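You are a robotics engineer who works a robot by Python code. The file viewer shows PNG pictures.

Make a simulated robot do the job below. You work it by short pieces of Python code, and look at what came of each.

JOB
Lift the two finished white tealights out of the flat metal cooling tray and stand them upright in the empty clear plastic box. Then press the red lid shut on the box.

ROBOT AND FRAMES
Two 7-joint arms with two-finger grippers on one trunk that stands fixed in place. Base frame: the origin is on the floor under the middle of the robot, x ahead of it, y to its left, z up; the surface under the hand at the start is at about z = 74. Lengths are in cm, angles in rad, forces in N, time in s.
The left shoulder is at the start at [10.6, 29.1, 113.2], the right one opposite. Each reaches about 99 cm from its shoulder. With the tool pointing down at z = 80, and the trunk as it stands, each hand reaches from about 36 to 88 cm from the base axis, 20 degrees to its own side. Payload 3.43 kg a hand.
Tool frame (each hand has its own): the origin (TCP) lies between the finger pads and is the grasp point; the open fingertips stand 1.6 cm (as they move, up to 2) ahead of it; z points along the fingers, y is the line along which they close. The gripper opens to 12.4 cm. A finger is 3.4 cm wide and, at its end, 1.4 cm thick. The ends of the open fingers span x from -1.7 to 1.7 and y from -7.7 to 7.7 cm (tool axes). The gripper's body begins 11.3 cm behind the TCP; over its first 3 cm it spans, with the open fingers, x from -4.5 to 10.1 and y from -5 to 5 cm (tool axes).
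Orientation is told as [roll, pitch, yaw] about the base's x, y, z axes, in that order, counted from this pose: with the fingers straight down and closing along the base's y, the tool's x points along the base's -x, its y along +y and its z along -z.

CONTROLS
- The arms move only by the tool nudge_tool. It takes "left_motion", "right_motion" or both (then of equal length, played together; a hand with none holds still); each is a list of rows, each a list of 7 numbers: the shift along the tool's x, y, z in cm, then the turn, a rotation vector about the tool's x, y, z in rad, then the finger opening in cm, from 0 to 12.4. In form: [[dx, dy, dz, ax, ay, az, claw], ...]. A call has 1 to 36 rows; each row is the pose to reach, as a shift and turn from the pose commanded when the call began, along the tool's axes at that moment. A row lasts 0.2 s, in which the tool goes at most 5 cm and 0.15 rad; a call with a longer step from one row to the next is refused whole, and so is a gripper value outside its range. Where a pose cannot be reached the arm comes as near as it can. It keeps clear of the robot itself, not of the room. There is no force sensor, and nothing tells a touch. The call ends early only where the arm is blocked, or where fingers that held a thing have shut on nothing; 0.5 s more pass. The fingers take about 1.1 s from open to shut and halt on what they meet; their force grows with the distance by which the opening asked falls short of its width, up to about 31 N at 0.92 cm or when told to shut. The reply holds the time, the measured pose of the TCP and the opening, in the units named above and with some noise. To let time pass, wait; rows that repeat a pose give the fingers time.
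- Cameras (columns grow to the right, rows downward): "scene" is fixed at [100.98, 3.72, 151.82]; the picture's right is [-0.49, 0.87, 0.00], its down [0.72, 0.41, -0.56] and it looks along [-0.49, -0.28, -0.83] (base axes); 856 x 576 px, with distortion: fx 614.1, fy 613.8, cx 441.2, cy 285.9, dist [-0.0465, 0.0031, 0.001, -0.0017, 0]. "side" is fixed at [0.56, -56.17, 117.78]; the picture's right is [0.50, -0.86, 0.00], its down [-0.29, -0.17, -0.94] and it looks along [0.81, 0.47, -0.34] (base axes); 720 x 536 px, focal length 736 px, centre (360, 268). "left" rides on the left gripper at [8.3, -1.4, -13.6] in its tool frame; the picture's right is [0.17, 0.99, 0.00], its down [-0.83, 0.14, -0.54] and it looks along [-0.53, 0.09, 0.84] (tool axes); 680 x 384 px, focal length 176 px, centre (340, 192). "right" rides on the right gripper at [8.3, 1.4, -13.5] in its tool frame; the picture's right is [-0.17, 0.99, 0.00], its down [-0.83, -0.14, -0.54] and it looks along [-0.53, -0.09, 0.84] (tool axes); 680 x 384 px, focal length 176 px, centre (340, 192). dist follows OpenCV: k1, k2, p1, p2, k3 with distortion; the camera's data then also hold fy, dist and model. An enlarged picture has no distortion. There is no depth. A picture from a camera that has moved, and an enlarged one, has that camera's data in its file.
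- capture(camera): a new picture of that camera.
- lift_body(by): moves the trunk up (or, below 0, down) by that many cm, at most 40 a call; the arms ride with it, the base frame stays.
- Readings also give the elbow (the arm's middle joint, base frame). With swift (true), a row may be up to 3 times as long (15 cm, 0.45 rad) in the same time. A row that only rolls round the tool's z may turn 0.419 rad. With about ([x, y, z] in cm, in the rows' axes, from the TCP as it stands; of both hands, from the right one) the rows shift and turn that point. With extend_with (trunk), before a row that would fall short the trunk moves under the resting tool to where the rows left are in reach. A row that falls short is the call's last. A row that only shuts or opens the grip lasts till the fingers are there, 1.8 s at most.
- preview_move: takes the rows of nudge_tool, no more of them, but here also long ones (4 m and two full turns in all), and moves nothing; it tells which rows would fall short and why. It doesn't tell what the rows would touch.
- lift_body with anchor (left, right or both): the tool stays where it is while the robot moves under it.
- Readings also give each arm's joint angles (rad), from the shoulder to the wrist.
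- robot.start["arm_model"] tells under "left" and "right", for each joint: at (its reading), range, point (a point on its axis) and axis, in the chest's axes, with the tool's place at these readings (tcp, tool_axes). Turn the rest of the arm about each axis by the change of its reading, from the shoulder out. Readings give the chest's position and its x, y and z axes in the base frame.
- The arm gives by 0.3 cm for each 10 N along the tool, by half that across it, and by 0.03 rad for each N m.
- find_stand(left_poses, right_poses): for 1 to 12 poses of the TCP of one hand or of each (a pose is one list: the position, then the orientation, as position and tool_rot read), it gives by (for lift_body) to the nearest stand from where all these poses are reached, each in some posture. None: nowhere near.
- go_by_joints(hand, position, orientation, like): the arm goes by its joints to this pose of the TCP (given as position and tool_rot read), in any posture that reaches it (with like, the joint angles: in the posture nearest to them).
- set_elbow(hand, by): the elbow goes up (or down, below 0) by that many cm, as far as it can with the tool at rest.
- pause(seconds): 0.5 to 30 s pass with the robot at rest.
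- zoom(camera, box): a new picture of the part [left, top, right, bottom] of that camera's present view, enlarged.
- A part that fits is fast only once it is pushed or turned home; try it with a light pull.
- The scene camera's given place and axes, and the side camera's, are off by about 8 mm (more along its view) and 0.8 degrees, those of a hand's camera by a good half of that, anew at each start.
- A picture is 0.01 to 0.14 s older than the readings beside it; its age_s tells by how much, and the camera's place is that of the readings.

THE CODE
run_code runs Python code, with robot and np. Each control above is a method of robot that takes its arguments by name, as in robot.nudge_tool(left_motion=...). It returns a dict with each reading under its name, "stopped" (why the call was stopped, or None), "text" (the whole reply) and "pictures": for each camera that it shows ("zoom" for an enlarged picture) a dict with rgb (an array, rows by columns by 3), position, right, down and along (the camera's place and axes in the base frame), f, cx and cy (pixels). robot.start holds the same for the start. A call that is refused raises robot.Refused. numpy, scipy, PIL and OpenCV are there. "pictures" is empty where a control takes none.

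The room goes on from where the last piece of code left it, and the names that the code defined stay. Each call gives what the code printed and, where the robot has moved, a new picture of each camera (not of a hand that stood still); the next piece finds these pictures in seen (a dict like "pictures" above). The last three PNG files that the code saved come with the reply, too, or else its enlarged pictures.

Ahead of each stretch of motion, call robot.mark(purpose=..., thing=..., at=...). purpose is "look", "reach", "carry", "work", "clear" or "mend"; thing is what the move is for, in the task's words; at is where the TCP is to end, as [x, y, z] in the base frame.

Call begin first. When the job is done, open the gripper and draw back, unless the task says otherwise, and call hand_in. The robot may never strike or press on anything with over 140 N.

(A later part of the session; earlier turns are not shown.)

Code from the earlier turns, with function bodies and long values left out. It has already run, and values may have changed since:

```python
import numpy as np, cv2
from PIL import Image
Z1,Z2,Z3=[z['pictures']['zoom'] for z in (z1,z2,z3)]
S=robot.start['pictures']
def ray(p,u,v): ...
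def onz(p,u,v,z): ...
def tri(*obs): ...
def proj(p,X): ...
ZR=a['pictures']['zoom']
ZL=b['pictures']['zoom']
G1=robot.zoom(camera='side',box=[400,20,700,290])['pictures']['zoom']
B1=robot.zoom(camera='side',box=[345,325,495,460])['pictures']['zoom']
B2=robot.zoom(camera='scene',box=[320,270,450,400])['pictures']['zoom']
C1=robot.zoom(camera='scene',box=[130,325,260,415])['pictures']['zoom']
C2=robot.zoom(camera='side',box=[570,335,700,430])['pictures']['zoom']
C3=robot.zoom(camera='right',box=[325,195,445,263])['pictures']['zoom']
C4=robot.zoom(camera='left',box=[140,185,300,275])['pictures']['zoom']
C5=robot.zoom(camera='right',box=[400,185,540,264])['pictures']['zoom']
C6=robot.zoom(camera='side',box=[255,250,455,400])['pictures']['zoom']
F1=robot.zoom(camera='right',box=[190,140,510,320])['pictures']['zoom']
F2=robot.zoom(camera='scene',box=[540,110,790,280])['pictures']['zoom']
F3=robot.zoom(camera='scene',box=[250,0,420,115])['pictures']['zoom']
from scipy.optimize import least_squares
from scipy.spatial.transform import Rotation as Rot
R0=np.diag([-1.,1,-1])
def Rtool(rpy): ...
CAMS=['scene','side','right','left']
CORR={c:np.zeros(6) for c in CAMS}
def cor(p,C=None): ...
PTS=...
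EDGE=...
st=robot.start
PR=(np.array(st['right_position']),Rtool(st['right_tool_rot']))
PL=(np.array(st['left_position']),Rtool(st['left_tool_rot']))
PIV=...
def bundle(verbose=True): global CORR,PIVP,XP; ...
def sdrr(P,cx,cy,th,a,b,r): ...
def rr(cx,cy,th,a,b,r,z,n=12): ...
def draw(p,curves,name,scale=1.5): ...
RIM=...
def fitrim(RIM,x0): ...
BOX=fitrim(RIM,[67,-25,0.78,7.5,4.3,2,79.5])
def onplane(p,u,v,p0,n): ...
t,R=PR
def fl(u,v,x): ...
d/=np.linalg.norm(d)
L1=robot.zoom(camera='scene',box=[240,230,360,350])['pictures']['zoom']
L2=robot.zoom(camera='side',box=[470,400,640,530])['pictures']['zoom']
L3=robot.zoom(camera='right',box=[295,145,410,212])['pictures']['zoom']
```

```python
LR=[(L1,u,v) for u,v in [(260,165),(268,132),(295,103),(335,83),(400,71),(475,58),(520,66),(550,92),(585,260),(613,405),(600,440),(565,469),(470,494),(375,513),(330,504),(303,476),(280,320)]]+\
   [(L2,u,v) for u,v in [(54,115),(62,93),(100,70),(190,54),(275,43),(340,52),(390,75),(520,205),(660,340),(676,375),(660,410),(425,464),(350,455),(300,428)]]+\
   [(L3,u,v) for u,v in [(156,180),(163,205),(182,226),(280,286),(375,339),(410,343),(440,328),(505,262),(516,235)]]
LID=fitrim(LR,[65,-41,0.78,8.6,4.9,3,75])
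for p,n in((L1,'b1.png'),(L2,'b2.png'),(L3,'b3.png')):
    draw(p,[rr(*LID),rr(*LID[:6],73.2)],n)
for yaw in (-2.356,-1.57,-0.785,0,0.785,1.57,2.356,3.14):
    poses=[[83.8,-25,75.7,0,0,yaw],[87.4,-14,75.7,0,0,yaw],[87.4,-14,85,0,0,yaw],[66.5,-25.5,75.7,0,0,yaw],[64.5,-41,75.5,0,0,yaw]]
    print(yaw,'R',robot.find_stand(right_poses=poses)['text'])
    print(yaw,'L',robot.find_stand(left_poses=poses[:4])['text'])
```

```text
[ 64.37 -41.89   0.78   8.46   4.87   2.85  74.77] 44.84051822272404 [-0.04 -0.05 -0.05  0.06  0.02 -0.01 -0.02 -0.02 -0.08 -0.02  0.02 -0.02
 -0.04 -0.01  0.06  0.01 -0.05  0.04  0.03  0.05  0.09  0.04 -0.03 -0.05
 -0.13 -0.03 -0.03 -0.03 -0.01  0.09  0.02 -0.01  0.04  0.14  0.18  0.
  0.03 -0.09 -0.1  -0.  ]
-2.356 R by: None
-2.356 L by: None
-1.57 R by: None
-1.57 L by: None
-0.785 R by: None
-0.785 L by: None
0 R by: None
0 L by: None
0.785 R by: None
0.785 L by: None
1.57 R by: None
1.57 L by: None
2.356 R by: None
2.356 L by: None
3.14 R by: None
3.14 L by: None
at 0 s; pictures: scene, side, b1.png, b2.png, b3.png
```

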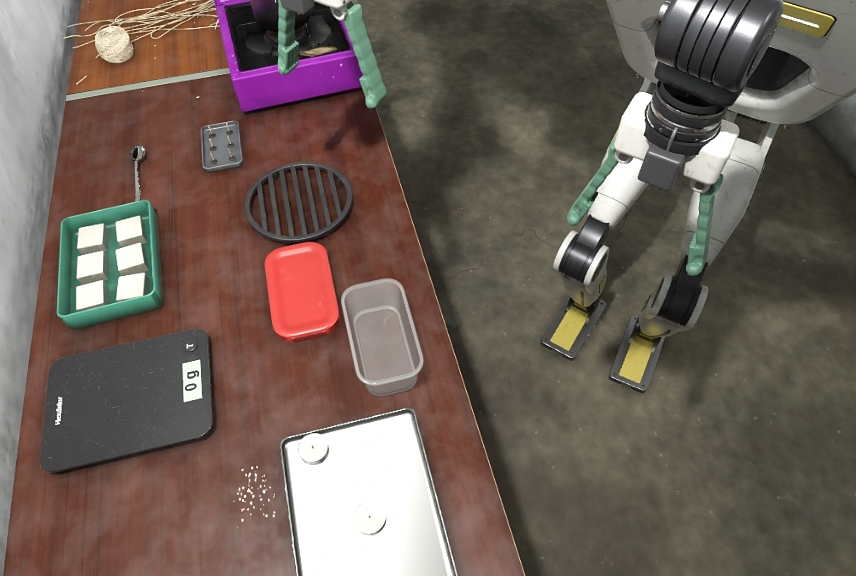

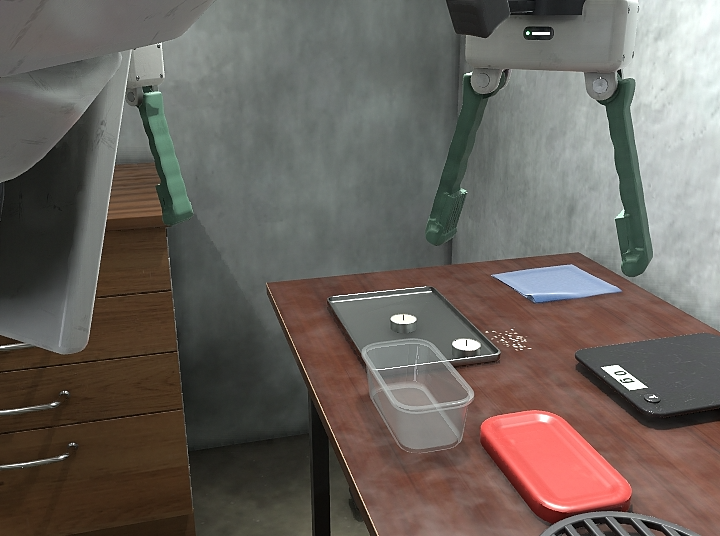

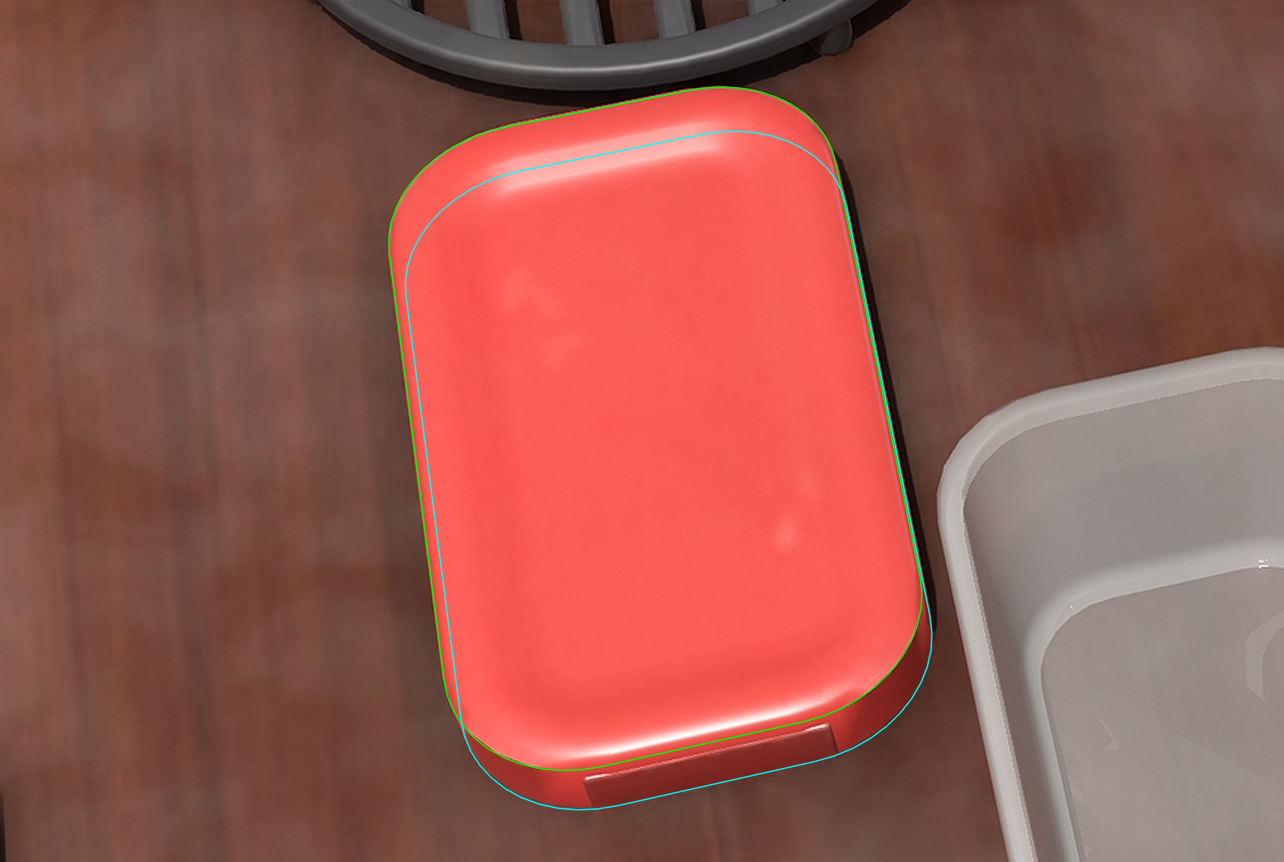

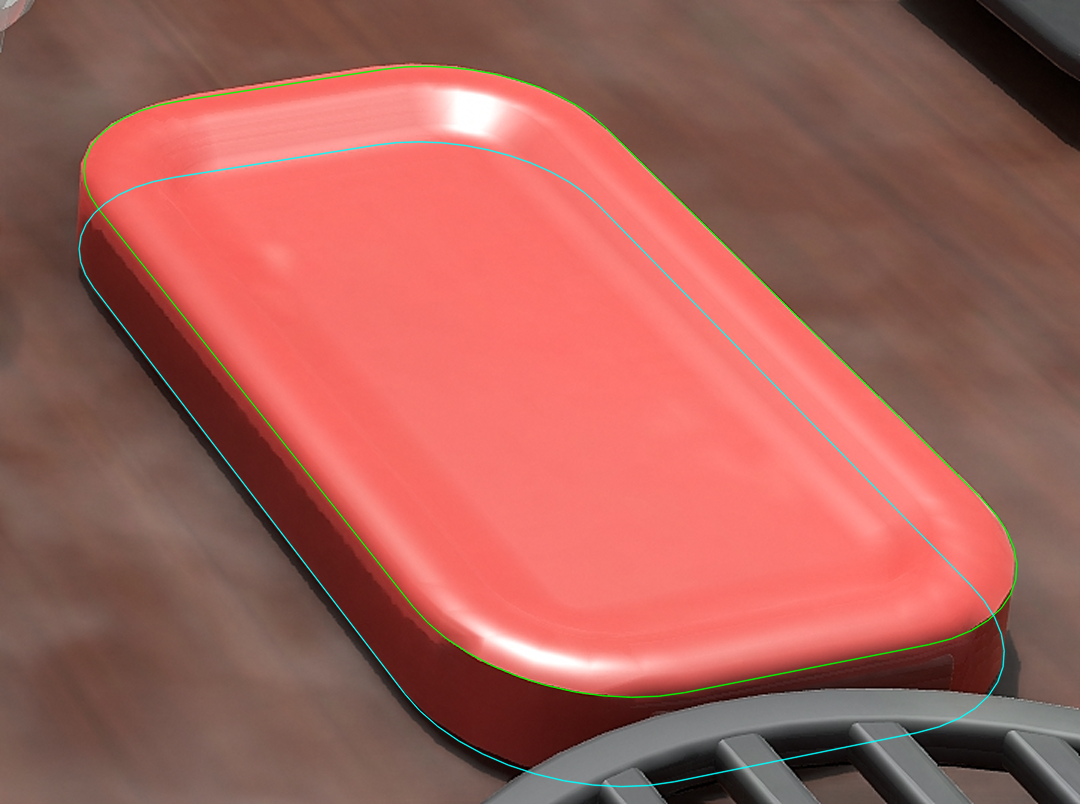

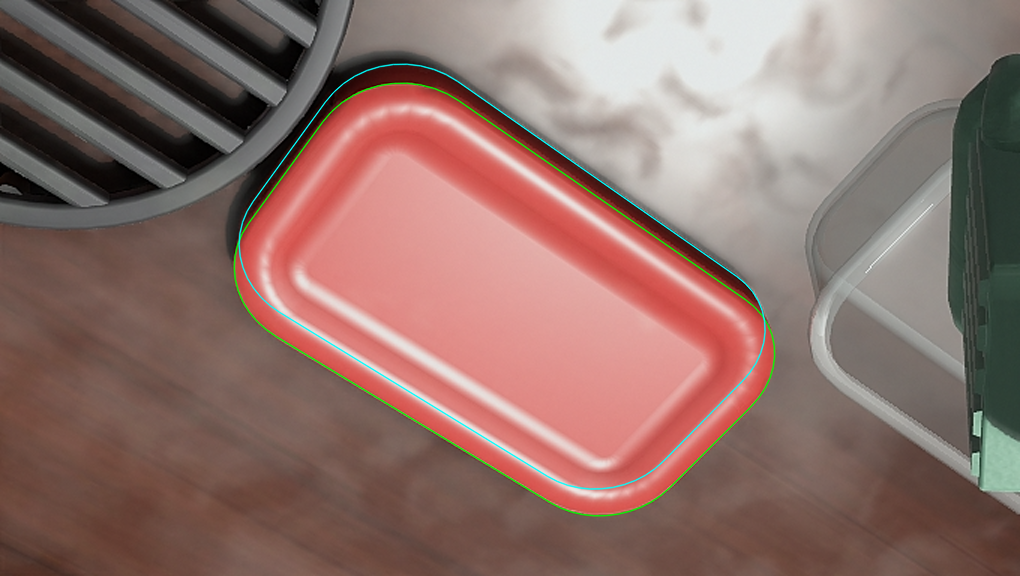

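```python
import time
def rpy(R): return Rot.from_matrix(R@R0.T).as_euler('xyz')
def Rl(yaw,lean=0,dirn=0):
    # fingers lean toward azimuth dirn
    ax=np.array([np.sin(dirn),-np.cos(dirn),0])
    return Rot.from_rotvec(ax*lean).as_matrix()@Rtool([0,0,yaw])
print(Rl(0,.2,0)[:,2])
t0=time.time()
for n,P in (('T1',[83.8,-25,75.7]),('T2',[87.4,-14,75.7]),('box',[66.5,-25.5,75.7]),('lid',[64.4,-41.9,75.3])):
    for yaw in (-0.785,0,0.785):
        out=[]
        for lean in ((0,.15,.3) if n[0]=='T' else (0,)):
            out.append(robot.find_stand(right_poses=[P+list(rpy(Rl(yaw,lean,0.1)))])['text'])
        print(n,yaw,out,round(time.time()-t0))
```

```text
[ 0.2   0.   -0.98]
T1 -0.785 ['by: None', 'by: -20.0', 'by: -20.0'] 0
T1 0 ['by: None', 'by: -20.0', 'by: -20.0'] 0
T1 0.785 ['by: None', 'by: -20.0', 'by: -20.0'] 1
T2 -0.785 ['by: None', 'by: -20.0', 'by: -20.0'] 1
T2 0 ['by: None', 'by: None', 'by: -20.0'] 1
T2 0.785 ['by: None', 'by: -20.0', 'by: -20.0'] 1
box -0.785 ['by: 0.0'] 1
box 0 ['by: 0.0'] 1
box 0.785 ['by: 0.0'] 1
lid -0.785 ['by: 0.0'] 1
lid 0 ['by: 0.0'] 1
lid 0.785 ['by: 0.0'] 1
at 0 s; pictures: scene, side
```

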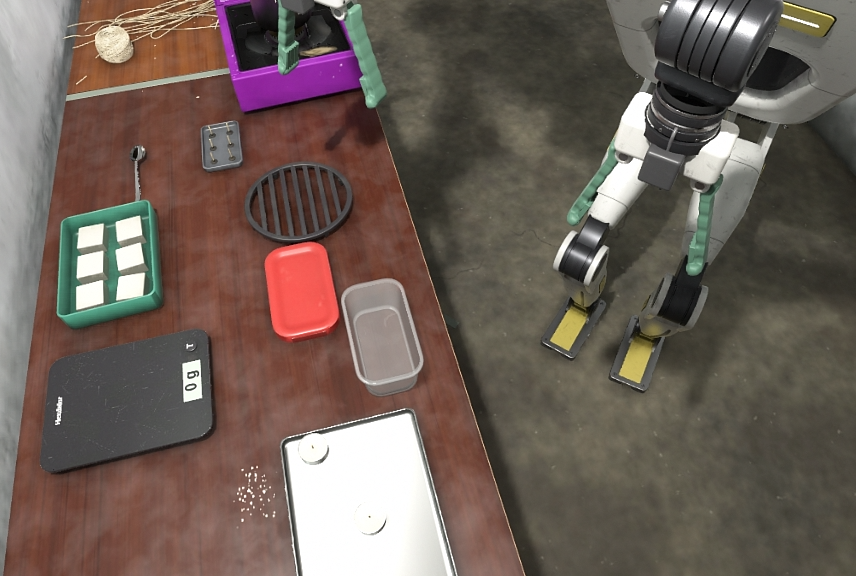

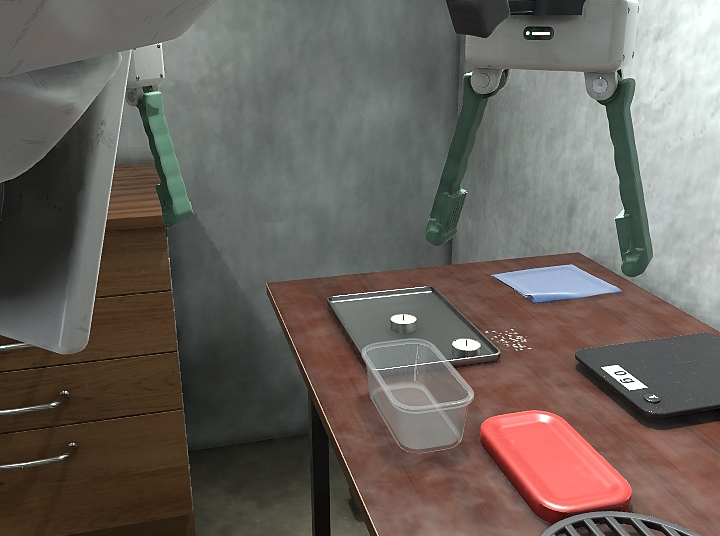

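```python
CMD={'right':[np.array(st['right_position'],float),Rtool([0,0,0])],'left':[np.array(st['left_position'],float),Rtool([0,0,0])]}
def row(h,P,R,g):
    p0,r0=CMD[h]
    return [float(a) for a in list(r0.T@(np.array(P)-p0))+list(Rot.from_matrix(r0.T@R).as_rotvec())+[g]]
for n,P in (('T1',[83.8,-25,75.7]),('T2',[87.4,-14,75.7])):
  for yaw in (0.785,0,-0.785):
    for lean in (0,.15,.3):
        R=Rl(yaw,lean,yaw)
        r=robot.preview_move(right_motion=[row('right',np.array(P)+[0,0,7],R,6),row('right',P,R,6)])
        print(n,yaw,lean,r['text'])
print(r.keys())
```

```text
T1 0.785 0 right hand would fall short: row 1, 2 (row 1: joint 2, 5 at its end (1 is at the shoulder); short by 21.9 cm and 0.384 rad; another posture of the arm reaches the last pose; with extend_with the robot looks for a place from which the rows are in reach)
T1 0.785 0.15 right hand would fall short: row 1, 2 (row 1: joint 2, 5 at its end (1 is at the shoulder); short by 17.3 cm and 0.297 rad; another posture of the arm reaches the last pose; with extend_with the robot looks for a place from which the rows are in reach)
T1 0.785 0.3 right hand would fall short: row 1, 2 (row 1: joint 2 at its end (1 is at the shoulder); short by 12.4 cm and 0.244 rad; another posture of the arm reaches the last pose; with extend_with the robot looks for a place from which the rows are in reach)
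T1 0 0 right hand would fall short: row 1, 2 (row 1: joint 2, 5 at its end (1 is at the shoulder); short by 21.9 cm and 0.0 rad; another posture of the arm reaches the last pose; with extend_with the robot looks for a place from which the rows are in reach)
T1 0 0.15 right hand would fall short: row 1, 2 (row 1: joint 2, 5 at its end (1 is at the shoulder); short by 18.4 cm and 0.07 rad; another posture of the arm reaches the last pose; with extend_with the robot looks for a place from which the rows are in reach)
T1 0 0.3 right hand would fall short: row 1, 2 (row 1: joint 2, 5 at its end (1 is at the shoulder); short by 14.5 cm and 0.105 rad; another posture of the arm reaches the last pose; with extend_with the robot looks for a place from which the rows are in reach)
T1 -0.785 0 right hand would fall short: row 1, 2 (row 1: joint 2, 5 at its end (1 is at the shoulder); short by 21.9 cm and 0.384 rad; another posture of the arm reaches the last pose; with extend_with the robot looks for a place from which the rows are in reach)
T1 -0.785 0.15 right hand would fall short: row 1, 2 (row 1: joint 2, 5 at its end (1 is at the shoulder); short by 20.6 cm and 0.367 rad; another posture of the arm reaches the last pose; with extend_with the robot looks for a place from which the rows are in reach)
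T1 -0.785 0.3 right hand would fall short: row 1, 2 (row 1: joint 2, 5 at its end (1 is at the shoulder); short by 19.7 cm and 0.367 rad; another posture of the arm reaches the last pose; with extend_with the robot looks for a place from which the rows are in reach)
T2 0.785 0 right hand would fall short: row 1, 2 (row 1: joint 2, 5 at its end (1 is at the shoulder); short by 31.6 cm and 0.489 rad; the last pose is in reach with the trunk moved by -15.0 cm; with extend_with the robot looks for a place from which the rows are in reach)
T2 0.785 0.15 right hand would fall short: row 1, 2 (row 1: joint 2, 5 at its end (1 is at the shoulder); short by 28.2 cm and 0.436 rad; the last pose is in reach with the trunk moved by -10.0 cm; with extend_with the robot looks for a place from which the rows are in reach)
T2 0.785 0.3 right hand would fall short: row 1, 2 (row 1: joint 2, 5 at its end (1 is at the shoulder); short by 23.8 cm and 0.367 rad; another posture of the arm reaches the last pose; with extend_with the robot looks for a place from which the rows are in reach)
T2 0 0 right hand would fall short: row 1, 2 (row 1: joint 2, 5 at its end (1 is at the shoulder); short by 31.6 cm and 0.0 rad; the last pose is in reach with the trunk moved by -15.0 cm; with extend_with the robot looks for a place from which the rows are in reach)
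T2 0 0.15 right hand would fall short: row 1, 2 (row 1: joint 2, 5 at its end (1 is at the shoulder); short by 29.1 cm and 0.087 rad; the last pose is in reach with the trunk moved by -5.0 cm; with extend_with the robot looks for a place from which the rows are in reach)
T2 0 0.3 right hand would fall short: row 1, 2 (row 1: joint 2, 5 at its end (1 is at the shoulder); short by 26.2 cm and 0.157 rad; another posture of the arm reaches the last pose; with extend_with the robot looks for a place from which the rows are in reach)
T2 -0.785 0 right hand would fall short: row 1, 2 (row 1: joint 2, 5 at its end (1 is at the shoulder); short by 31.6 cm and 0.489 rad; the last pose is in reach with the trunk moved by -15.0 cm; with extend_with the robot looks for a place from which the rows are in reach)
T2 -0.785 0.15 right hand would fall short: row 1, 2 (row 1: joint 2, 5 at its end (1 is at the shoulder); short by 30.8 cm and 0.471 rad; the last pose is in reach with the trunk moved by -20.0 cm; with extend_with the robot looks for a place from which the rows are in reach)
T2 -0.785 0.3 right hand would fall short: row 1, 2 (row 1: joint 2, 5 at its end (1 is at the shoulder); short by 29.8 cm and 0.471 rad; no clear posture reaches the last pose from here; it does with the tool turned by [0.349, -0.349, 0.157] rad about the base axes; with extend_with the robot looks for a place from which the rows are in reach)
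dict_keys(['stopped', 'text', 'right hand would fall short', 'pictures'])
at 0 s; pictures: scene, side
```

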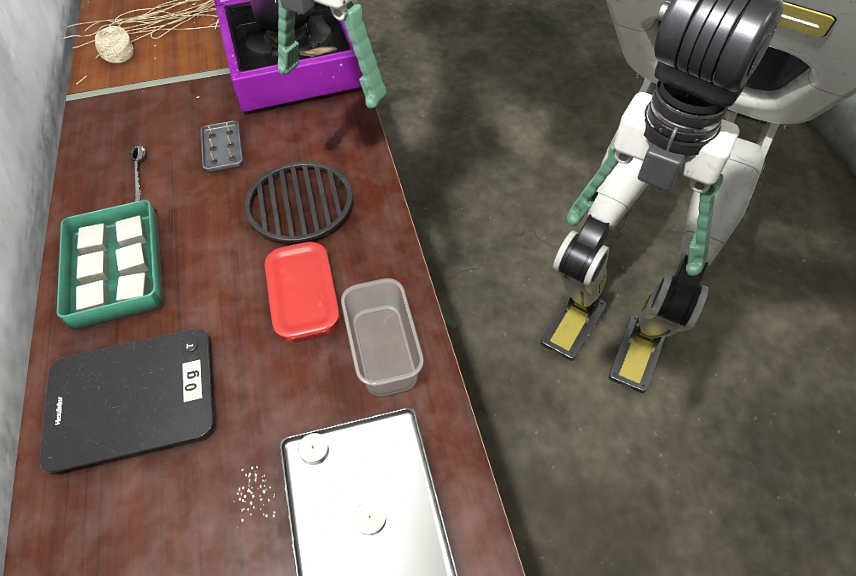

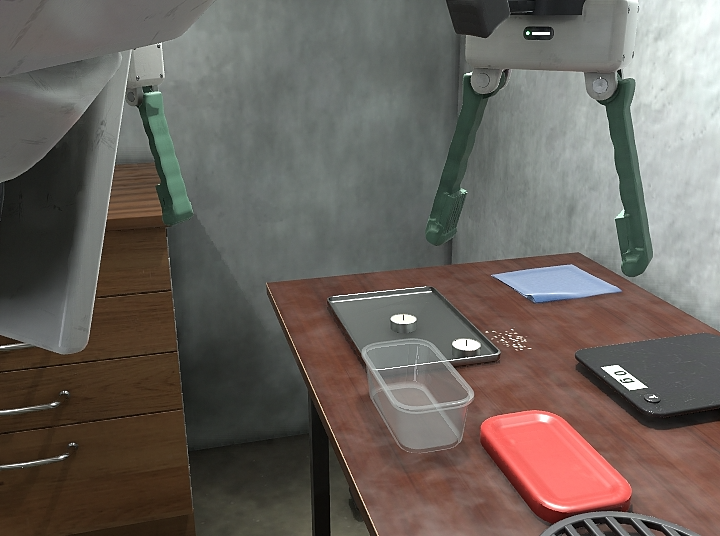

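```python
AM=st['arm_model']
def chest(r): return np.array(r['chest position'],float),np.array(r['chest axes'],float).T
CH=chest(st)
def fk(h,q,ch=None,pts=False):
    m=AM[h];ch=ch or CH
    R=np.eye(3);t=np.zeros(3);P=[];A=[]
    for i in range(7):
        a=np.array(m['axis'][i]);a=a/np.linalg.norm(a);p=np.array(m['point'][i])
        P.append(ch[0]+ch[1]@(R@p+t));A.append(ch[1]@R@a)
        Ri=Rot.from_rotvec(a*(q[i]-m['at'][i])).as_matrix()
        t=R@(p-Ri@p)+t;R=R@Ri
    X=ch[0]+ch[1]@(R@np.array(m['tcp'])+t);RR=ch[1]@R@np.array(m['tool_axes']).T
    return (X,RR,np.array(P),np.array(A)) if pts else (X,RR)
print(fk('right',st['right_joint angles']))
X,RR,P,A=fk('right',np.zeros(7),(np.zeros(3),np.eye(3)),True);print(X,RR,P,A,sep='\n')
def ik(h,P,R,q0,ch=None,w=0.01):
    lo,hi=np.array(AM[h]['range']).T
    def res(q):
        X,RR=fk(h,q,ch);return np.r_[X-P,30*Rot.from_matrix(RR@R.T).as_rotvec(),w*(q-q0)]
    s=least_squares(res,np.clip(q0,lo+1e-3,hi-1e-3),bounds=(lo,hi),max_nfev=60);return s.x,np.linalg.norm(s.fun[:6])
rng=np.random.default_rng(0);lo,hi=np.array(AM['right']['range']).T
for i in range(14):
    q,e=ik('right',np.array([80,-25,85.]),Rl(.785),rng.uniform(lo,hi))
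    if e<.1: print(q,fk('right',q,pts=True)[2][3])
```

```text
(array([ 48.95, -42.49, 103.12]), array([[-1.,  0.,  0.],
       [ 0.,  1.,  0.],
       [-0.,  0., -1.]]))
[  1.98 -29.11 -98.5 ]
[[-1.  0. -0.]
 [ 0.  1. -0.]
 [ 0.  0. -1.]]
[[  2.   -21.6    0.  ]
 [  2.   -29.1    0.  ]
 [  2.   -29.11 -11.54]
 [  5.21 -29.11 -38.48]
 [  1.99 -29.11 -65.96]
 [  1.99 -29.11 -74.  ]
 [  1.98 -29.11 -79.5 ]]
[[ 0. -1.  0.]
 [-1.  0.  0.]
 [-0. -0. -1.]
 [-0. -1.  0.]
 [-1.  0.  0.]
 [-0. -1.  0.]
 [-0. -0. -1.]]
[ 1.76 -0.03 -0.23  0.82  0.51 -1.99 -1.13] [ 46.66 -27.21  99.5 ]
[ 2.14 -0.16  0.06  0.03  1.17 -1.5  -1.79] [ 48.74 -22.86 114.06]
at 0 s; pictures: none, as the robot has not moved
```

```python
import re
t0=time.time()
for x in (84,85,86,87,88,89,90,91,92,93):
    r=robot.preview_move(right_motion=[row('right',[x,-14,75.7],Rl(0),6)])
    print(x,r['text'].split(';')[2:-1],round(time.time()-t0))
for x in (78,80,82,84): print(x,robot.find_stand(right_poses=[[x,-14,75.7,0,0,0]])['text'])
D1=robot.zoom(camera='scene',box=[265,415,365,485])['pictures']['zoom'];D1['cam']='scene'
D2=robot.zoom(camera='side',box=[430,315,520,380])['pictures']['zoom'];D2['cam']='side'
print('stove',[onz(cor(S['scene']),u,v,73.2) for u,v in [(243,110),(362,88)]])
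print(tri((cor(S['scene']),234,73),(cor(S['right']),133,96)))
```

```text
84 [' the last pose is in reach with the trunk moved by -5.0 cm'] 0
85 [' the last pose is in reach with the trunk moved by -10.0 cm'] 1
86 [' the last pose is in reach with the trunk moved by -10.0 cm'] 1
87 [' the last pose is in reach with the trunk moved by -15.0 cm'] 1
88 [' the last pose is in reach with the trunk moved by -20.0 cm'] 1
89 [' the last pose is in reach with the trunk moved by -25.0 cm'] 2
90 [' no clear posture reaches the last pose from here'] 2
91 [' no clear posture reaches the last pose from here'] 2
92 [' no clear posture reaches the last pose from here'] 3
93 [' no clear posture reaches the last pose from here'] 3
78 by: -20.0
80 by: None
82 by: -10.0
84 by: -20.0
stove [array([ 35.48, -78.5 ,  73.2 ]), array([ 18.32, -62.1 ,  73.2 ])]
(array([ 37.35, -75.32,  83.92]), [0.11, 0.11])
at 0 s; pictures: scene, side, 097_zoom.png, 098_zoom.png
```

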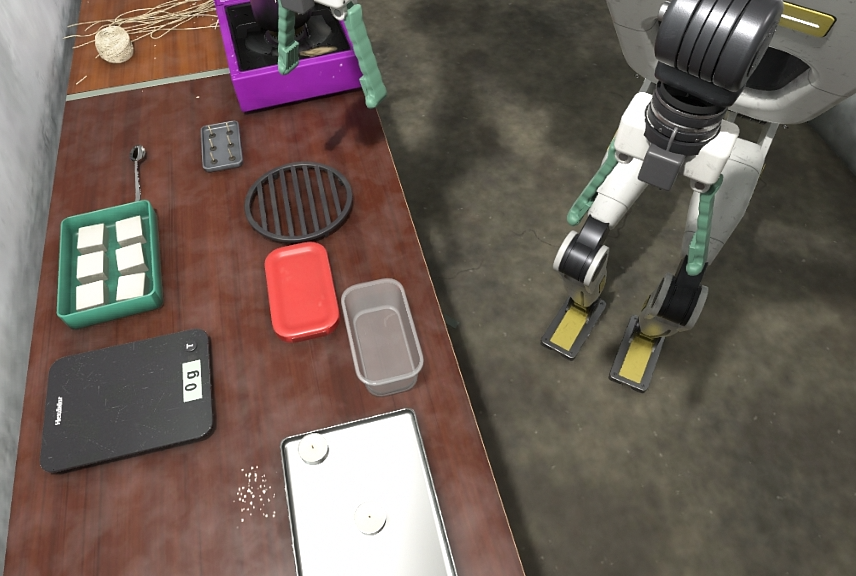

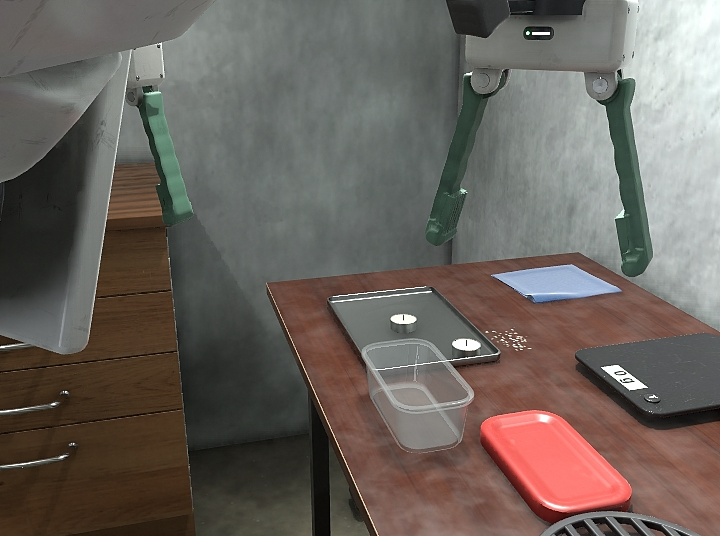

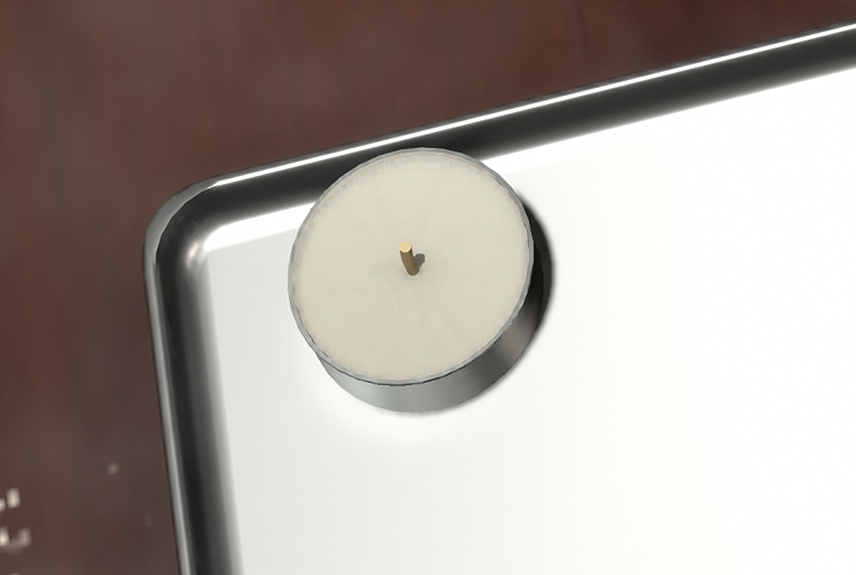

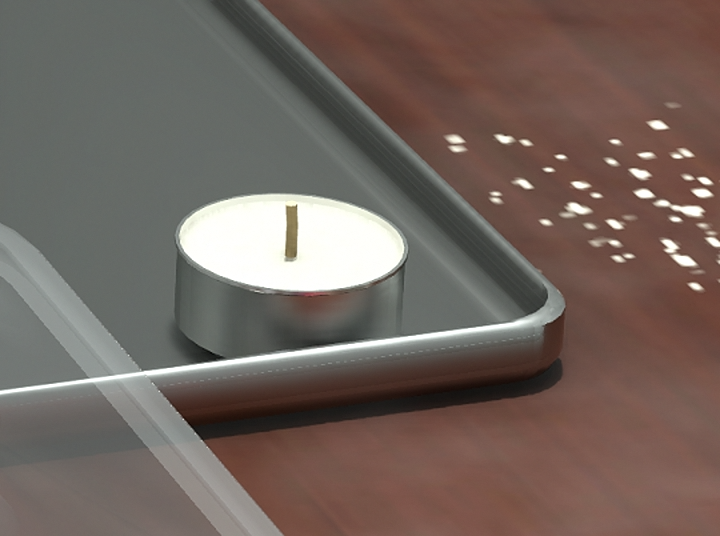

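```python
lo,hi=np.array(AM['right']['range']).T
def Rx(a): c,s=np.cos(a),np.sin(a);return np.array([[1,0,0],[0,c,-s],[0,s,c]])
def Ry(a): c,s=np.cos(a),np.sin(a);return np.array([[c,0,s],[0,1,0],[-s,0,c]])
def Rz(a): c,s=np.cos(a),np.sin(a);return np.array([[c,-s,0],[s,c,0],[0,0,1]])
def sh(d): return np.array([10.6+0.29*d-0.0006*d*d,-29.0,113.2-d]),Ry(0.637+0.008*d)
def shc(ch): return ch[0]+ch[1]@[2,-29.1,0],ch[1]
def ffk(q,s):
    R=s[1]@Ry(-q[0])@Rx(-q[1])@Rz(-q[2]);e=s[0]+R@[3.21,0,-38.48];R=R@Ry(-q[3]);w=e+R@[-3.21,0,-27.48]
    R=R@Rx(-q[4]);w2=w+R@[0,0,-8.04];R=R@Ry(-q[5])@Rz(-q[6]);return w2+R@[0,0,-24.5],R@R0,e,w,w2
print(ffk(st['right_joint angles'],sh(0))[:3])
a1=np.hypot(3.21,38.48);a2=np.hypot(3.21,27.48);b1=np.arctan2(3.21,38.48);b2=np.arctan2(3.21,27.48)
def allik(P,R,s,n=121):
    out=[];Q6=np.linspace(-2.007,2.007,801)
    w2=np.array(P)-24.5*R[:,2]
    for q7 in np.linspace(-3,3,n):
        R6=R@R0@Rz(q7)
        def f(Q6):
            x5=np.outer(np.cos(Q6),R6[:,0])-np.outer(np.sin(Q6),R6[:,2]);z5=np.outer(np.sin(Q6),R6[:,0])+np.outer(np.cos(Q6),R6[:,2])
            v=s[0]-(w2+8.04*z5);vx=(v*x5).sum(1);vz=np.sqrt((v*v).sum(1)-vx**2)
            return np.hypot(vx-3.21,vz-27.48)-a1,x5,z5,v,vx,vz
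        g=f(Q6)[0]
        for i in np.where(g[:-1]*g[1:]<0)[0]:
            q6=Q6[i]+(Q6[i+1]-Q6[i])*g[i]/(g[i]-g[i+1])
            _,x5,z5,v,vx,vz=[a[0] for a in f(np.array([q6]))]
            z4=(v-vx*x5)/vz;R4=np.stack([x5,np.cross(z4,x5),z4],1)
            q5=np.arctan2(z5@R4[:,1],z5@z4);q4=np.arctan2(vx-3.21,vz-27.48)+b1
            e=-Rot.from_matrix(s[1].T@R4@Ry(q4)).as_euler('YXZ')
            wr=lambda a:(a+np.pi)%(2*np.pi)-np.pi
            for e_ in (e,[wr(e[0]+np.pi),wr(np.pi-e[1]),wr(e[2]+np.pi)]):
                q=np.r_[e_,q4,q5,q6,q7]
                if (q>lo).all() and (q<hi).all(): out.append(q)
    return np.array(out).reshape(-1,7)
Q=allik([66.5,-25.5,75.7],Rl(-.785),sh(0));print(len(Q),ffk(Q[3],sh(0))[:2])
def plotsets(rows,name):
    W,H=260,170;im=np.full((H*len(rows),W*len(rows[0]),3),255,np.uint8)
    cols=[(255,0,0),(0,160,0),(0,0,255),(255,140,0),(200,0,200),(0,180,180),(0,0,0)]
    for i,rw in enumerate(rows):
        for j,(title,sets) in enumerate(rw):
            cv2.rectangle(im,(j*W,i*H),(j*W+W,i*H+H),(0,0,0));cv2.putText(im,title,(j*W+3,i*H+H//2),0,.4,(90,90,90))
            for k,Q in enumerate(sets):
                for q in Q: cv2.circle(im,(int(j*W+W/2+q[2]/2.6*W/2),int(i*H+H/2-q[4]/1.5*H/2)),1,cols[k],-1)
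    Image.fromarray(im).save(name)
rows=[]
for d in (0,8,15,22):
    rw=[]
    for lean in (0,.1,.2,.3):
        s=sh(d)
        rw.append((f'd{d} l{lean}',[allik([87.4,-14,75.9],Rl(0,lean,0),s,241),allik([83.8,-25,75.9],Rl(.785,lean,.785),s,241),allik([76,-22,84],Rl(-.2,lean,-.2),s,241),allik([68.7,-23.4,84],Rl(-.785,lean,-.785),s,241),allik([64.4,-27.6,75.7],Rl(-.785,lean,-.785),s,241)]))
    rows.append(rw)
plotsets(rows,'m.png')
```

```text
(array([ 48.91, -42.53, 103.02]), array([[-1.,  0.,  0.],
       [ 0.,  1.,  0.],
       [-0.,  0., -1.]]), array([ 22.66, -55.15, 138.92]))
7 (array([ 66.5, -25.5,  75.7]), array([[-0.71,  0.71, -0.  ],
       [ 0.71,  0.71, -0.  ],
       [ 0.  , -0.  , -1.  ]]))
at 0 s; pictures: m.png
```

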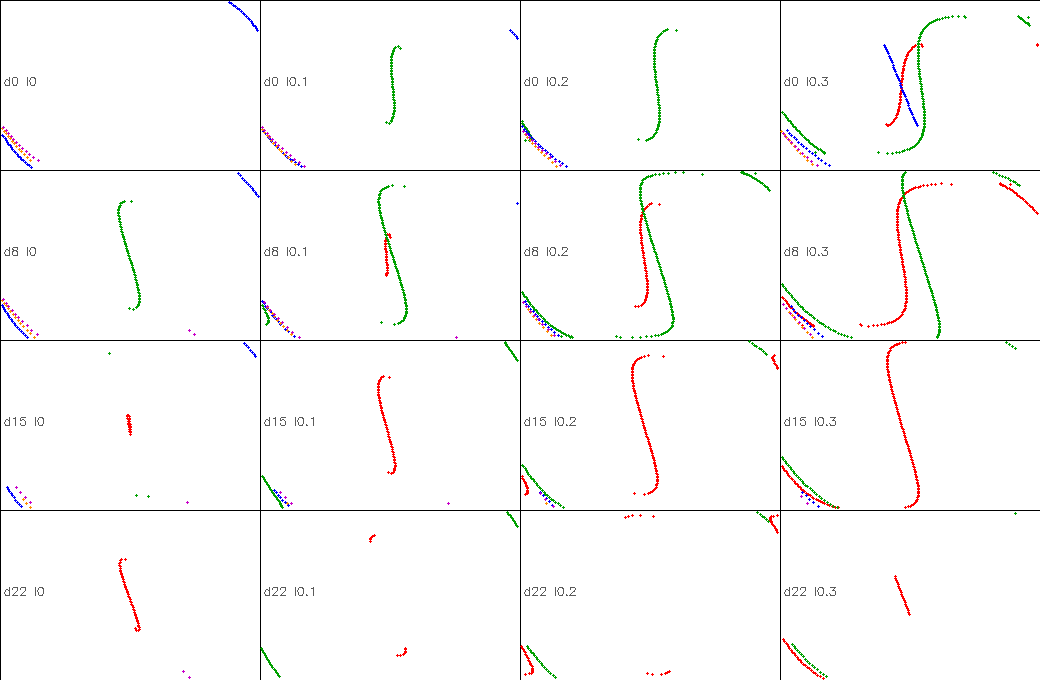

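```python
def best(P,R,s,n=181):
    Q=allik(P,R,s,n);Q=Q[(Q[:,2]<-1.2)&(Q[:,4]<0)] if len(Q) else Q
    if not len(Q): return None,-1
    m=np.minimum(Q-lo,hi-Q).min(1);i=m.argmax();return Q[i],round(m[i],2)
for d in (10,14,18):
  for fl_ in (0,np.pi):
    s=sh(d);print('d',d,'flip',fl_)
    for n,P,yaw,lean in [('T2',[87.4,-14,75.9],.2,.22),('T2up',[85,-15,83],.2,.22),('T1',[83.8,-25,75.9],.785,.15),('T1up',[83,-25.5,81],.785,.15),('mid',[76,-22,84],-.2,.2),('Bfar up',[68.7,-23.4,84],-.785,.2),('Bfar',[68.7,-23.4,75.7],-.785,.2),('Bnear up',[64.4,-27.6,84],-.785,.2),('Bnear',[64.4,-27.6,75.7],-.785,.2),('lid',[64.4,-41.9,75.4],.785,0),('lidup',[64.4,-41.9,84],.785,0),('lidbox',[66.5,-25.5,84],.785,0)]:
        print('  ',n,*best(P,Rl(yaw+fl_,lean,yaw),s))
```

```text
d 10 flip 0
   T2 [ 2.44 -0.16 -2.42  0.39 -1.06  0.76  2.17] 0.14
   T2up [ 2.63 -0.02 -2.25  0.7  -1.15  0.62  2.2 ] 0.31
   T1 [ 2.52  0.15 -2.24  0.69 -1.14  0.66  1.43] 0.32
   T1up [ 2.62  0.17 -2.29  0.77 -1.15  0.72  1.47] 0.28
   mid [ 2.75  0.31 -2.06  1.33 -1.27  0.32  2.77] 0.2
   Bfar up [ 2.83  0.36 -2.07  1.6  -1.35  0.31 -2.77] 0.12
   Bfar [ 2.72  0.34 -2.16  1.63 -1.21  0.2  -2.7 ] 0.25
   Bnear up [ 2.91  0.49 -2.12  1.82 -1.31  0.29 -2.7 ] 0.06
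   Bnear [ 2.73  0.5  -2.12  1.83 -1.26  0.12 -2.67] 0.21
   lid [ 2.77  0.79 -2.23  1.63 -1.25  0.31  1.57] 0.2
   lidup [ 2.88  0.78 -2.14  1.58 -1.43  0.41  1.5 ] 0.03
   lidbox [ 2.83  0.46 -2.08  1.58 -1.32  0.48  1.83] 0.14
d 10 flip 3.141592653589793
   T2 [ 2.44 -0.16 -2.42  0.4  -1.05  0.76 -0.97] 0.14
   T2up [ 2.63 -0.02 -2.26  0.71 -1.14  0.63 -0.93] 0.3
   T1 [ 2.52  0.15 -2.25  0.69 -1.13  0.67 -1.7 ] 0.31
   T1up [ 2.62  0.17 -2.26  0.75 -1.18  0.71 -1.7 ] 0.28
   mid [ 2.76  0.31 -2.08  1.33 -1.25  0.33 -0.37] 0.21
   Bfar up [ 2.81  0.36 -2.04  1.59 -1.37  0.29  0.37] 0.1
   Bfar [ 2.71  0.35 -2.13  1.63 -1.23  0.19  0.43] 0.24
   Bnear up [ 2.88  0.5  -2.08  1.81 -1.34  0.27  0.43] 0.08
   Bnear [ 2.71  0.51 -2.08  1.83 -1.29  0.1   0.47] 0.17
   lid [ 2.78  0.78 -2.26  1.63 -1.23  0.33 -1.57] 0.18
   lidup [ 2.9   0.77 -2.18  1.59 -1.41  0.42 -1.63] 0.06
   lidbox [ 2.84  0.46 -2.11  1.58 -1.3   0.49 -1.3 ] 0.12
d 14 flip 0
   T2 [ 2.55 -0.12 -2.28  0.47 -1.18  0.66  2.1 ] 0.28
   T2up [ 2.72 -0.01 -2.2   0.73 -1.23  0.62  2.17] 0.24
   T1 [ 2.64  0.19 -2.23  0.79 -1.17  0.66  1.47] 0.29
   T1up [ 2.73  0.19 -2.28  0.83 -1.2   0.74  1.47] 0.23
   mid [ 2.86  0.32 -2.05  1.35 -1.31  0.38  2.77] 0.11
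   Bfar up [ 2.95  0.35 -2.08  1.62 -1.36  0.39 -2.77] 0.02
   Bfar [ 2.8   0.37 -2.09  1.67 -1.29  0.23 -2.7 ] 0.16
   Bnear up None -1
   Bnear [ 2.79  0.54 -2.01  1.87 -1.37  0.16 -2.67] 0.09
   lid [ 2.87  0.81 -2.19  1.66 -1.33  0.35  1.57] 0.1
   lidup None -1
   lidbox [ 2.95  0.46 -2.09  1.6  -1.35  0.55  1.83] 0.02
d 14 flip 3.141592653589793
   T2 [ 2.55 -0.12 -2.28  0.48 -1.17  0.66 -1.03] 0.28
   T2up [ 2.73 -0.01 -2.21  0.74 -1.22  0.63 -0.97] 0.24
   T1 [ 2.64  0.19 -2.24  0.8  -1.16  0.67 -1.67] 0.3
   T1up [ 2.72  0.19 -2.25  0.81 -1.23  0.72 -1.7 ] 0.24
   mid [ 2.87  0.31 -2.08  1.35 -1.29  0.39 -0.37] 0.1
   Bfar up [ 2.93  0.36 -2.05  1.62 -1.39  0.37  0.37] 0.04
   Bfar [ 2.79  0.38 -2.06  1.67 -1.32  0.22  0.43] 0.15
   Bnear up None -1
   Bnear [ 2.88  0.5  -2.14  1.88 -1.26  0.2   0.5 ] 0.09
   lid [ 2.89  0.8  -2.23  1.67 -1.3   0.36 -1.57] 0.08
   lidup None -1
   lidbox [ 2.9   0.48 -2.    1.58 -1.43  0.5  -1.33] 0.04
d 18 flip 0
   T2 [ 2.69 -0.07 -2.27  0.62 -1.18  0.67  2.17] 0.28
   T2up [ 2.82 -0.01 -2.18  0.73 -1.3   0.65  2.13] 0.15
   T1 [ 2.74  0.21 -2.22  0.85 -1.22  0.68  1.47] 0.23
   T1up [ 2.81  0.19 -2.23  0.81 -1.31  0.74  1.4 ] 0.15
   mid [ 2.93  0.32 -1.99  1.34 -1.4   0.4   2.73] 0.04
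   Bfar up None -1
   Bfar [ 2.9   0.39 -2.05  1.7  -1.35  0.29 -2.7 ] 0.06
   Bnear up None -1
   Bnear [ 2.88  0.56 -1.94  1.89 -1.45  0.21 -2.67] 0.01
   lid None -1
   lidup None -1
   lidbox None -1
d 18 flip 3.141592653589793
   T2 [ 2.69 -0.07 -2.28  0.63 -1.17  0.67 -0.97] 0.28
   T2up [ 2.82 -0.01 -2.19  0.74 -1.29  0.66 -1.  ] 0.15
   T1 [ 2.75  0.21 -2.23  0.85 -1.21  0.68 -1.67] 0.22
   T1up [ 2.82  0.19 -2.24  0.82 -1.3   0.74 -1.73] 0.15
   mid [ 2.94  0.32 -2.02  1.34 -1.39  0.41 -0.4 ] 0.02
   Bfar up None -1
   Bfar [ 2.88  0.4  -2.02  1.69 -1.38  0.27  0.43] 0.08
   Bnear up None -1
   Bnear None -1
   lid None -1
   lidup None -1
   lidbox None -1
at 0 s; pictures: none, as the robot has not moved
```

```python
q0=np.array(st['right_joint angles'])
for d,P,yaw,lean in ((0,[81,-26,94],.785,.15),(10,[82.5,-26,84],.785,.15),(0,[82,-15,94],.2,.22)):
    q1,m=best(P,Rl(yaw+np.pi,lean,yaw),sh(d));print(d,P,q1,m)
    if q1 is None: continue
    for t in np.linspace(0,1,9):
        X,R,e,w,w2=ffk(q0+(q1-q0)*t,sh(d));print('   ',X,R[:,2],e)
for d in (8,10,12):
  for lean in (.08,.11,.14,.17,.2,.23,.26):
    print(d,lean,'T1',best([83.8,-25,75.9],Rl(.785+np.pi,lean,.785),sh(d))[1],'T2',best([87.4,-14,75.9],Rl(.2+np.pi,lean,.2),sh(d))[1])
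```

```text
0 [81, -26, 94] [ 2.54  0.1  -2.36  0.58 -1.24  0.85 -1.8 ] 0.21
    [ 48.91 -42.53 103.02] [ 0.  0. -1.] [ 22.66 -55.15 138.92]
    [ 48.4  -53.22 101.69] [ 0.13  0.25 -0.96] [ 14.89 -62.51 131.9 ]
    [ 47.9  -57.88  94.26] [ 0.23  0.49 -0.84] [ 11.97 -66.7  121.42]
    [ 50.17 -54.72  84.53] [ 0.24  0.69 -0.68] [ 14.98 -67.29 110.87]
    [ 54.63 -45.58  76.91] [ 0.14  0.81 -0.56] [ 22.87 -64.34 103.62]
    [ 59.43 -35.    73.28] [-0.03  0.83 -0.55] [ 32.98 -58.33 101.8 ]
    [ 64.6  -27.63  73.62] [-0.17  0.72 -0.68] [ 42.07 -50.08 105.7 ]
    [ 71.96 -25.36  79.27] [-0.15  0.46 -0.88] [ 47.46 -40.5  113.84]
    [ 81. -26.  94.] [ 0.11  0.11 -0.99] [ 47.74 -30.43 123.68]
10 [82.5, -26, 84] [ 2.67  0.18 -2.29  0.78 -1.2   0.75 -1.7 ] 0.27
    [ 50.82 -42.53  89.99] [-0.08  0.   -1.  ] [ 27.52 -55.15 127.88]
    [ 50.35 -52.72  89.4 ] [ 0.07  0.23 -0.97] [ 18.95 -62.3  121.96]
    [ 49.8  -57.1   83.16] [ 0.18  0.47 -0.87] [ 15.06 -66.52 112.18]
    [ 52.1  -54.11  74.66] [ 0.21  0.66 -0.72] [ 17.2  -67.41 101.9 ]
    [ 56.85 -45.3   68.06] [ 0.13  0.79 -0.6 ] [ 24.54 -64.98  94.63]
    [ 62.03 -34.77  65.19] [-0.02  0.81 -0.58] [ 34.49 -59.64  92.75]
    [ 67.22 -27.    65.85] [-0.15  0.71 -0.69] [ 43.71 -52.08  96.74]
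    [ 74.   -24.45  70.92] [-0.13  0.46 -0.88] [ 49.32 -43.12 105.23]
    [ 82.5 -26.   84. ] [ 0.11  0.11 -0.99] [ 49.71 -33.54 115.64]
0 [82, -15, 94] [ 2.57 -0.02 -2.27  0.72 -1.15  0.64 -0.93] 0.3
    [ 48.91 -42.53 103.02] [ 0.  0. -1.] [ 22.66 -55.15 138.92]
    [ 48.88 -52.83 101.54] [ 0.15  0.25 -0.96] [ 14.79 -62.77 131.45]
    [ 49.23 -56.75  94.02] [ 0.26  0.49 -0.84] [ 12.17 -66.9  120.41]
    [ 52.57 -52.34  84.56] [ 0.26  0.68 -0.68] [ 15.85 -67.08 109.54]
    [ 57.83 -41.41  77.69] [ 0.15  0.8  -0.58] [ 24.51 -63.39 102.48]
    [ 62.63 -28.74  74.91] [-0.02  0.81 -0.58] [ 35.09 -56.41 101.39]
    [ 67.02 -19.35  75.54] [-0.15  0.68 -0.72] [ 43.99 -47.09 106.24]
    [ 73.42 -15.46  80.55] [-0.09  0.4  -0.91] [ 48.43 -36.5  115.08]
    [ 82. -15.  94.] [ 0.21  0.04 -0.98] [ 47.24 -25.63 124.91]
8 0.08 T1 0.05 T2 -1
8 0.11 T1 0.19 T2 -1
8 0.14 T1 0.3 T2 -1
8 0.17 T1 0.33 T2 -1
8 0.2 T1 0.37 T2 -1
8 0.23 T1 0.4 T2 0.11
8 0.26 T1 0.44 T2 0.29
10 0.08 T1 0.11 T2 -1
10 0.11 T1 0.25 T2 -1
10 0.14 T1 0.3 T2 -1
10 0.17 T1 0.33 T2 -1
10 0.2 T1 0.36 T2 0.03
10 0.23 T1 0.4 T2 0.21
10 0.26 T1 0.42 T2 0.32
12 0.08 T1 0.18 T2 -1
12 0.11 T1 0.25 T2 -1
12 0.14 T1 0.3 T2 -1
12 0.17 T1 0.33 T2 -1
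12 0.2 T1 0.37 T2 0.1
12 0.23 T1 0.37 T2 0.28
12 0.26 T1 0.37 T2 0.36
at 0 s; pictures: none, as the robot has not moved
```

```python
K=robot.zoom(camera='scene',box=[200,0,380,120])['pictures']['zoom'];K['cam']='scene'
for z in (82,84,86,88): print(z,onz(cor(F3),195,165,z),onz(cor(F3),175,60,z),onz(cor(F3),190,158,z),onz(cor(F3),30,80,z),onz(cor(F3),314,50,z))
print([onz(cor(S['right']),u,v,83) for u,v in [(133,96),(133,0),(0,29)]])
print([onz(cor(S['right']),u,v,73.6) for u,v in [(168,92),(177,0)]])
K2=robot.zoom(camera='right',box=[0,0,240,135])
```

```text
82 [ 20.4  -77.33  82.  ] [ 14.84 -82.74  82.  ] [ 20.11 -77.81  82.  ] [ 19.   -86.97  82.  ] [ 11.35 -78.2   82.  ]
84 [ 22.7  -75.01  84.  ] [ 17.31 -80.25  84.  ] [ 22.43 -75.47  84.  ] [ 21.35 -84.37  84.  ] [ 13.92 -75.85  84.  ]
86 [ 25.01 -72.68  86.  ] [ 19.78 -77.77  86.  ] [ 24.74 -73.13  86.  ] [ 23.69 -81.76  86.  ] [ 16.49 -73.5   86.  ]
88 [ 27.32 -70.35  88.  ] [ 22.25 -75.29  88.  ] [ 27.06 -70.79  88.  ] [ 26.04 -79.16  88.  ] [ 19.06 -71.15  88.  ]
[array([ 37.25, -76.12,  83.  ]), array([ 27.27, -67.15,  83.  ]), array([ 26.64, -88.33,  83.  ])]
[array([ 36.85, -77.92,  73.6 ]), array([ 24.76, -66.97,  73.6 ])]
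at 0 s; pictures: 100_zoom.png, 101_zoom.png
```

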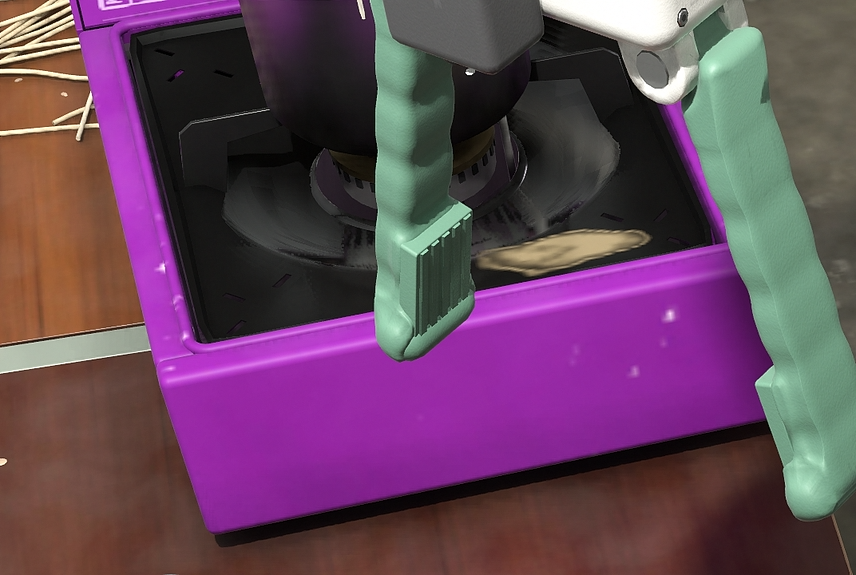

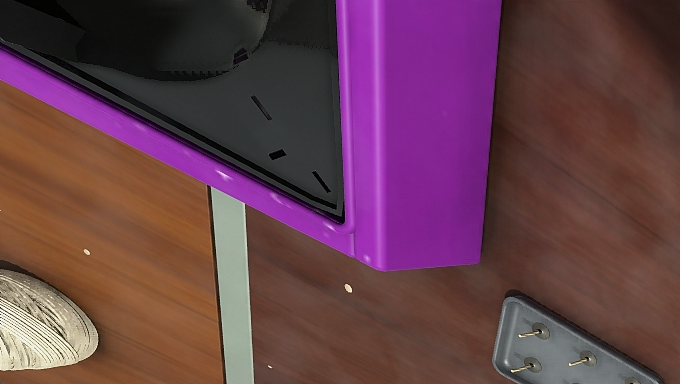

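```python
P=[81.5,-26.5,95];R=Rl(.785+np.pi,.14,.785)
q1,m=best(P,R,sh(0));print(q1,m)
robot.mark(purpose='reach',thing='first white tealight',at=[83.8,-25.0,75.9])
try:
    r=robot.go_by_joints(hand='right',position=P,orientation=[float(a) for a in rpy(R)],like=[float(a) for a in q1]);print(r['text'])
    CMD['right']=[np.array(P,float),R];last=r
except robot.Refused as e: print('refused',e)
```

```text
[ 2.54  0.04 -2.5   0.5  -1.2   1.   -1.8 ] 0.06
time_s: 8.9
left_position: [51.35, 0.13, 99.75]
left_tool_rot: [0.0, 0.001, 0.003]
left_finger_gap: 12.42
left_joint angles: [2.909, 0.024, -1.895, 1.707, -1.164, 0.654, -3.009]
left_elbow: [40.75, 27.02, 137.39]
right_position: [81.46, -26.51, 95.08]
right_tool_rot: [0.0, 0.14, -2.358]
right_finger_gap: 12.41
right_joint angles: [2.555, 0.054, -2.513, 0.552, -1.154, 0.995, -1.747]
right_elbow: [47.52, -29.23, 123.73]
trunk travel left (down, up): [-28.1, 30.9]
chest position: [8.83, -0.02, 114.38]
chest axes: [[0.8045, 0.0, -0.594], [0.0, 1.0, 0.0], [0.594, 0.0, 0.8045]]
at 9 s; pictures: scene, right, side
```

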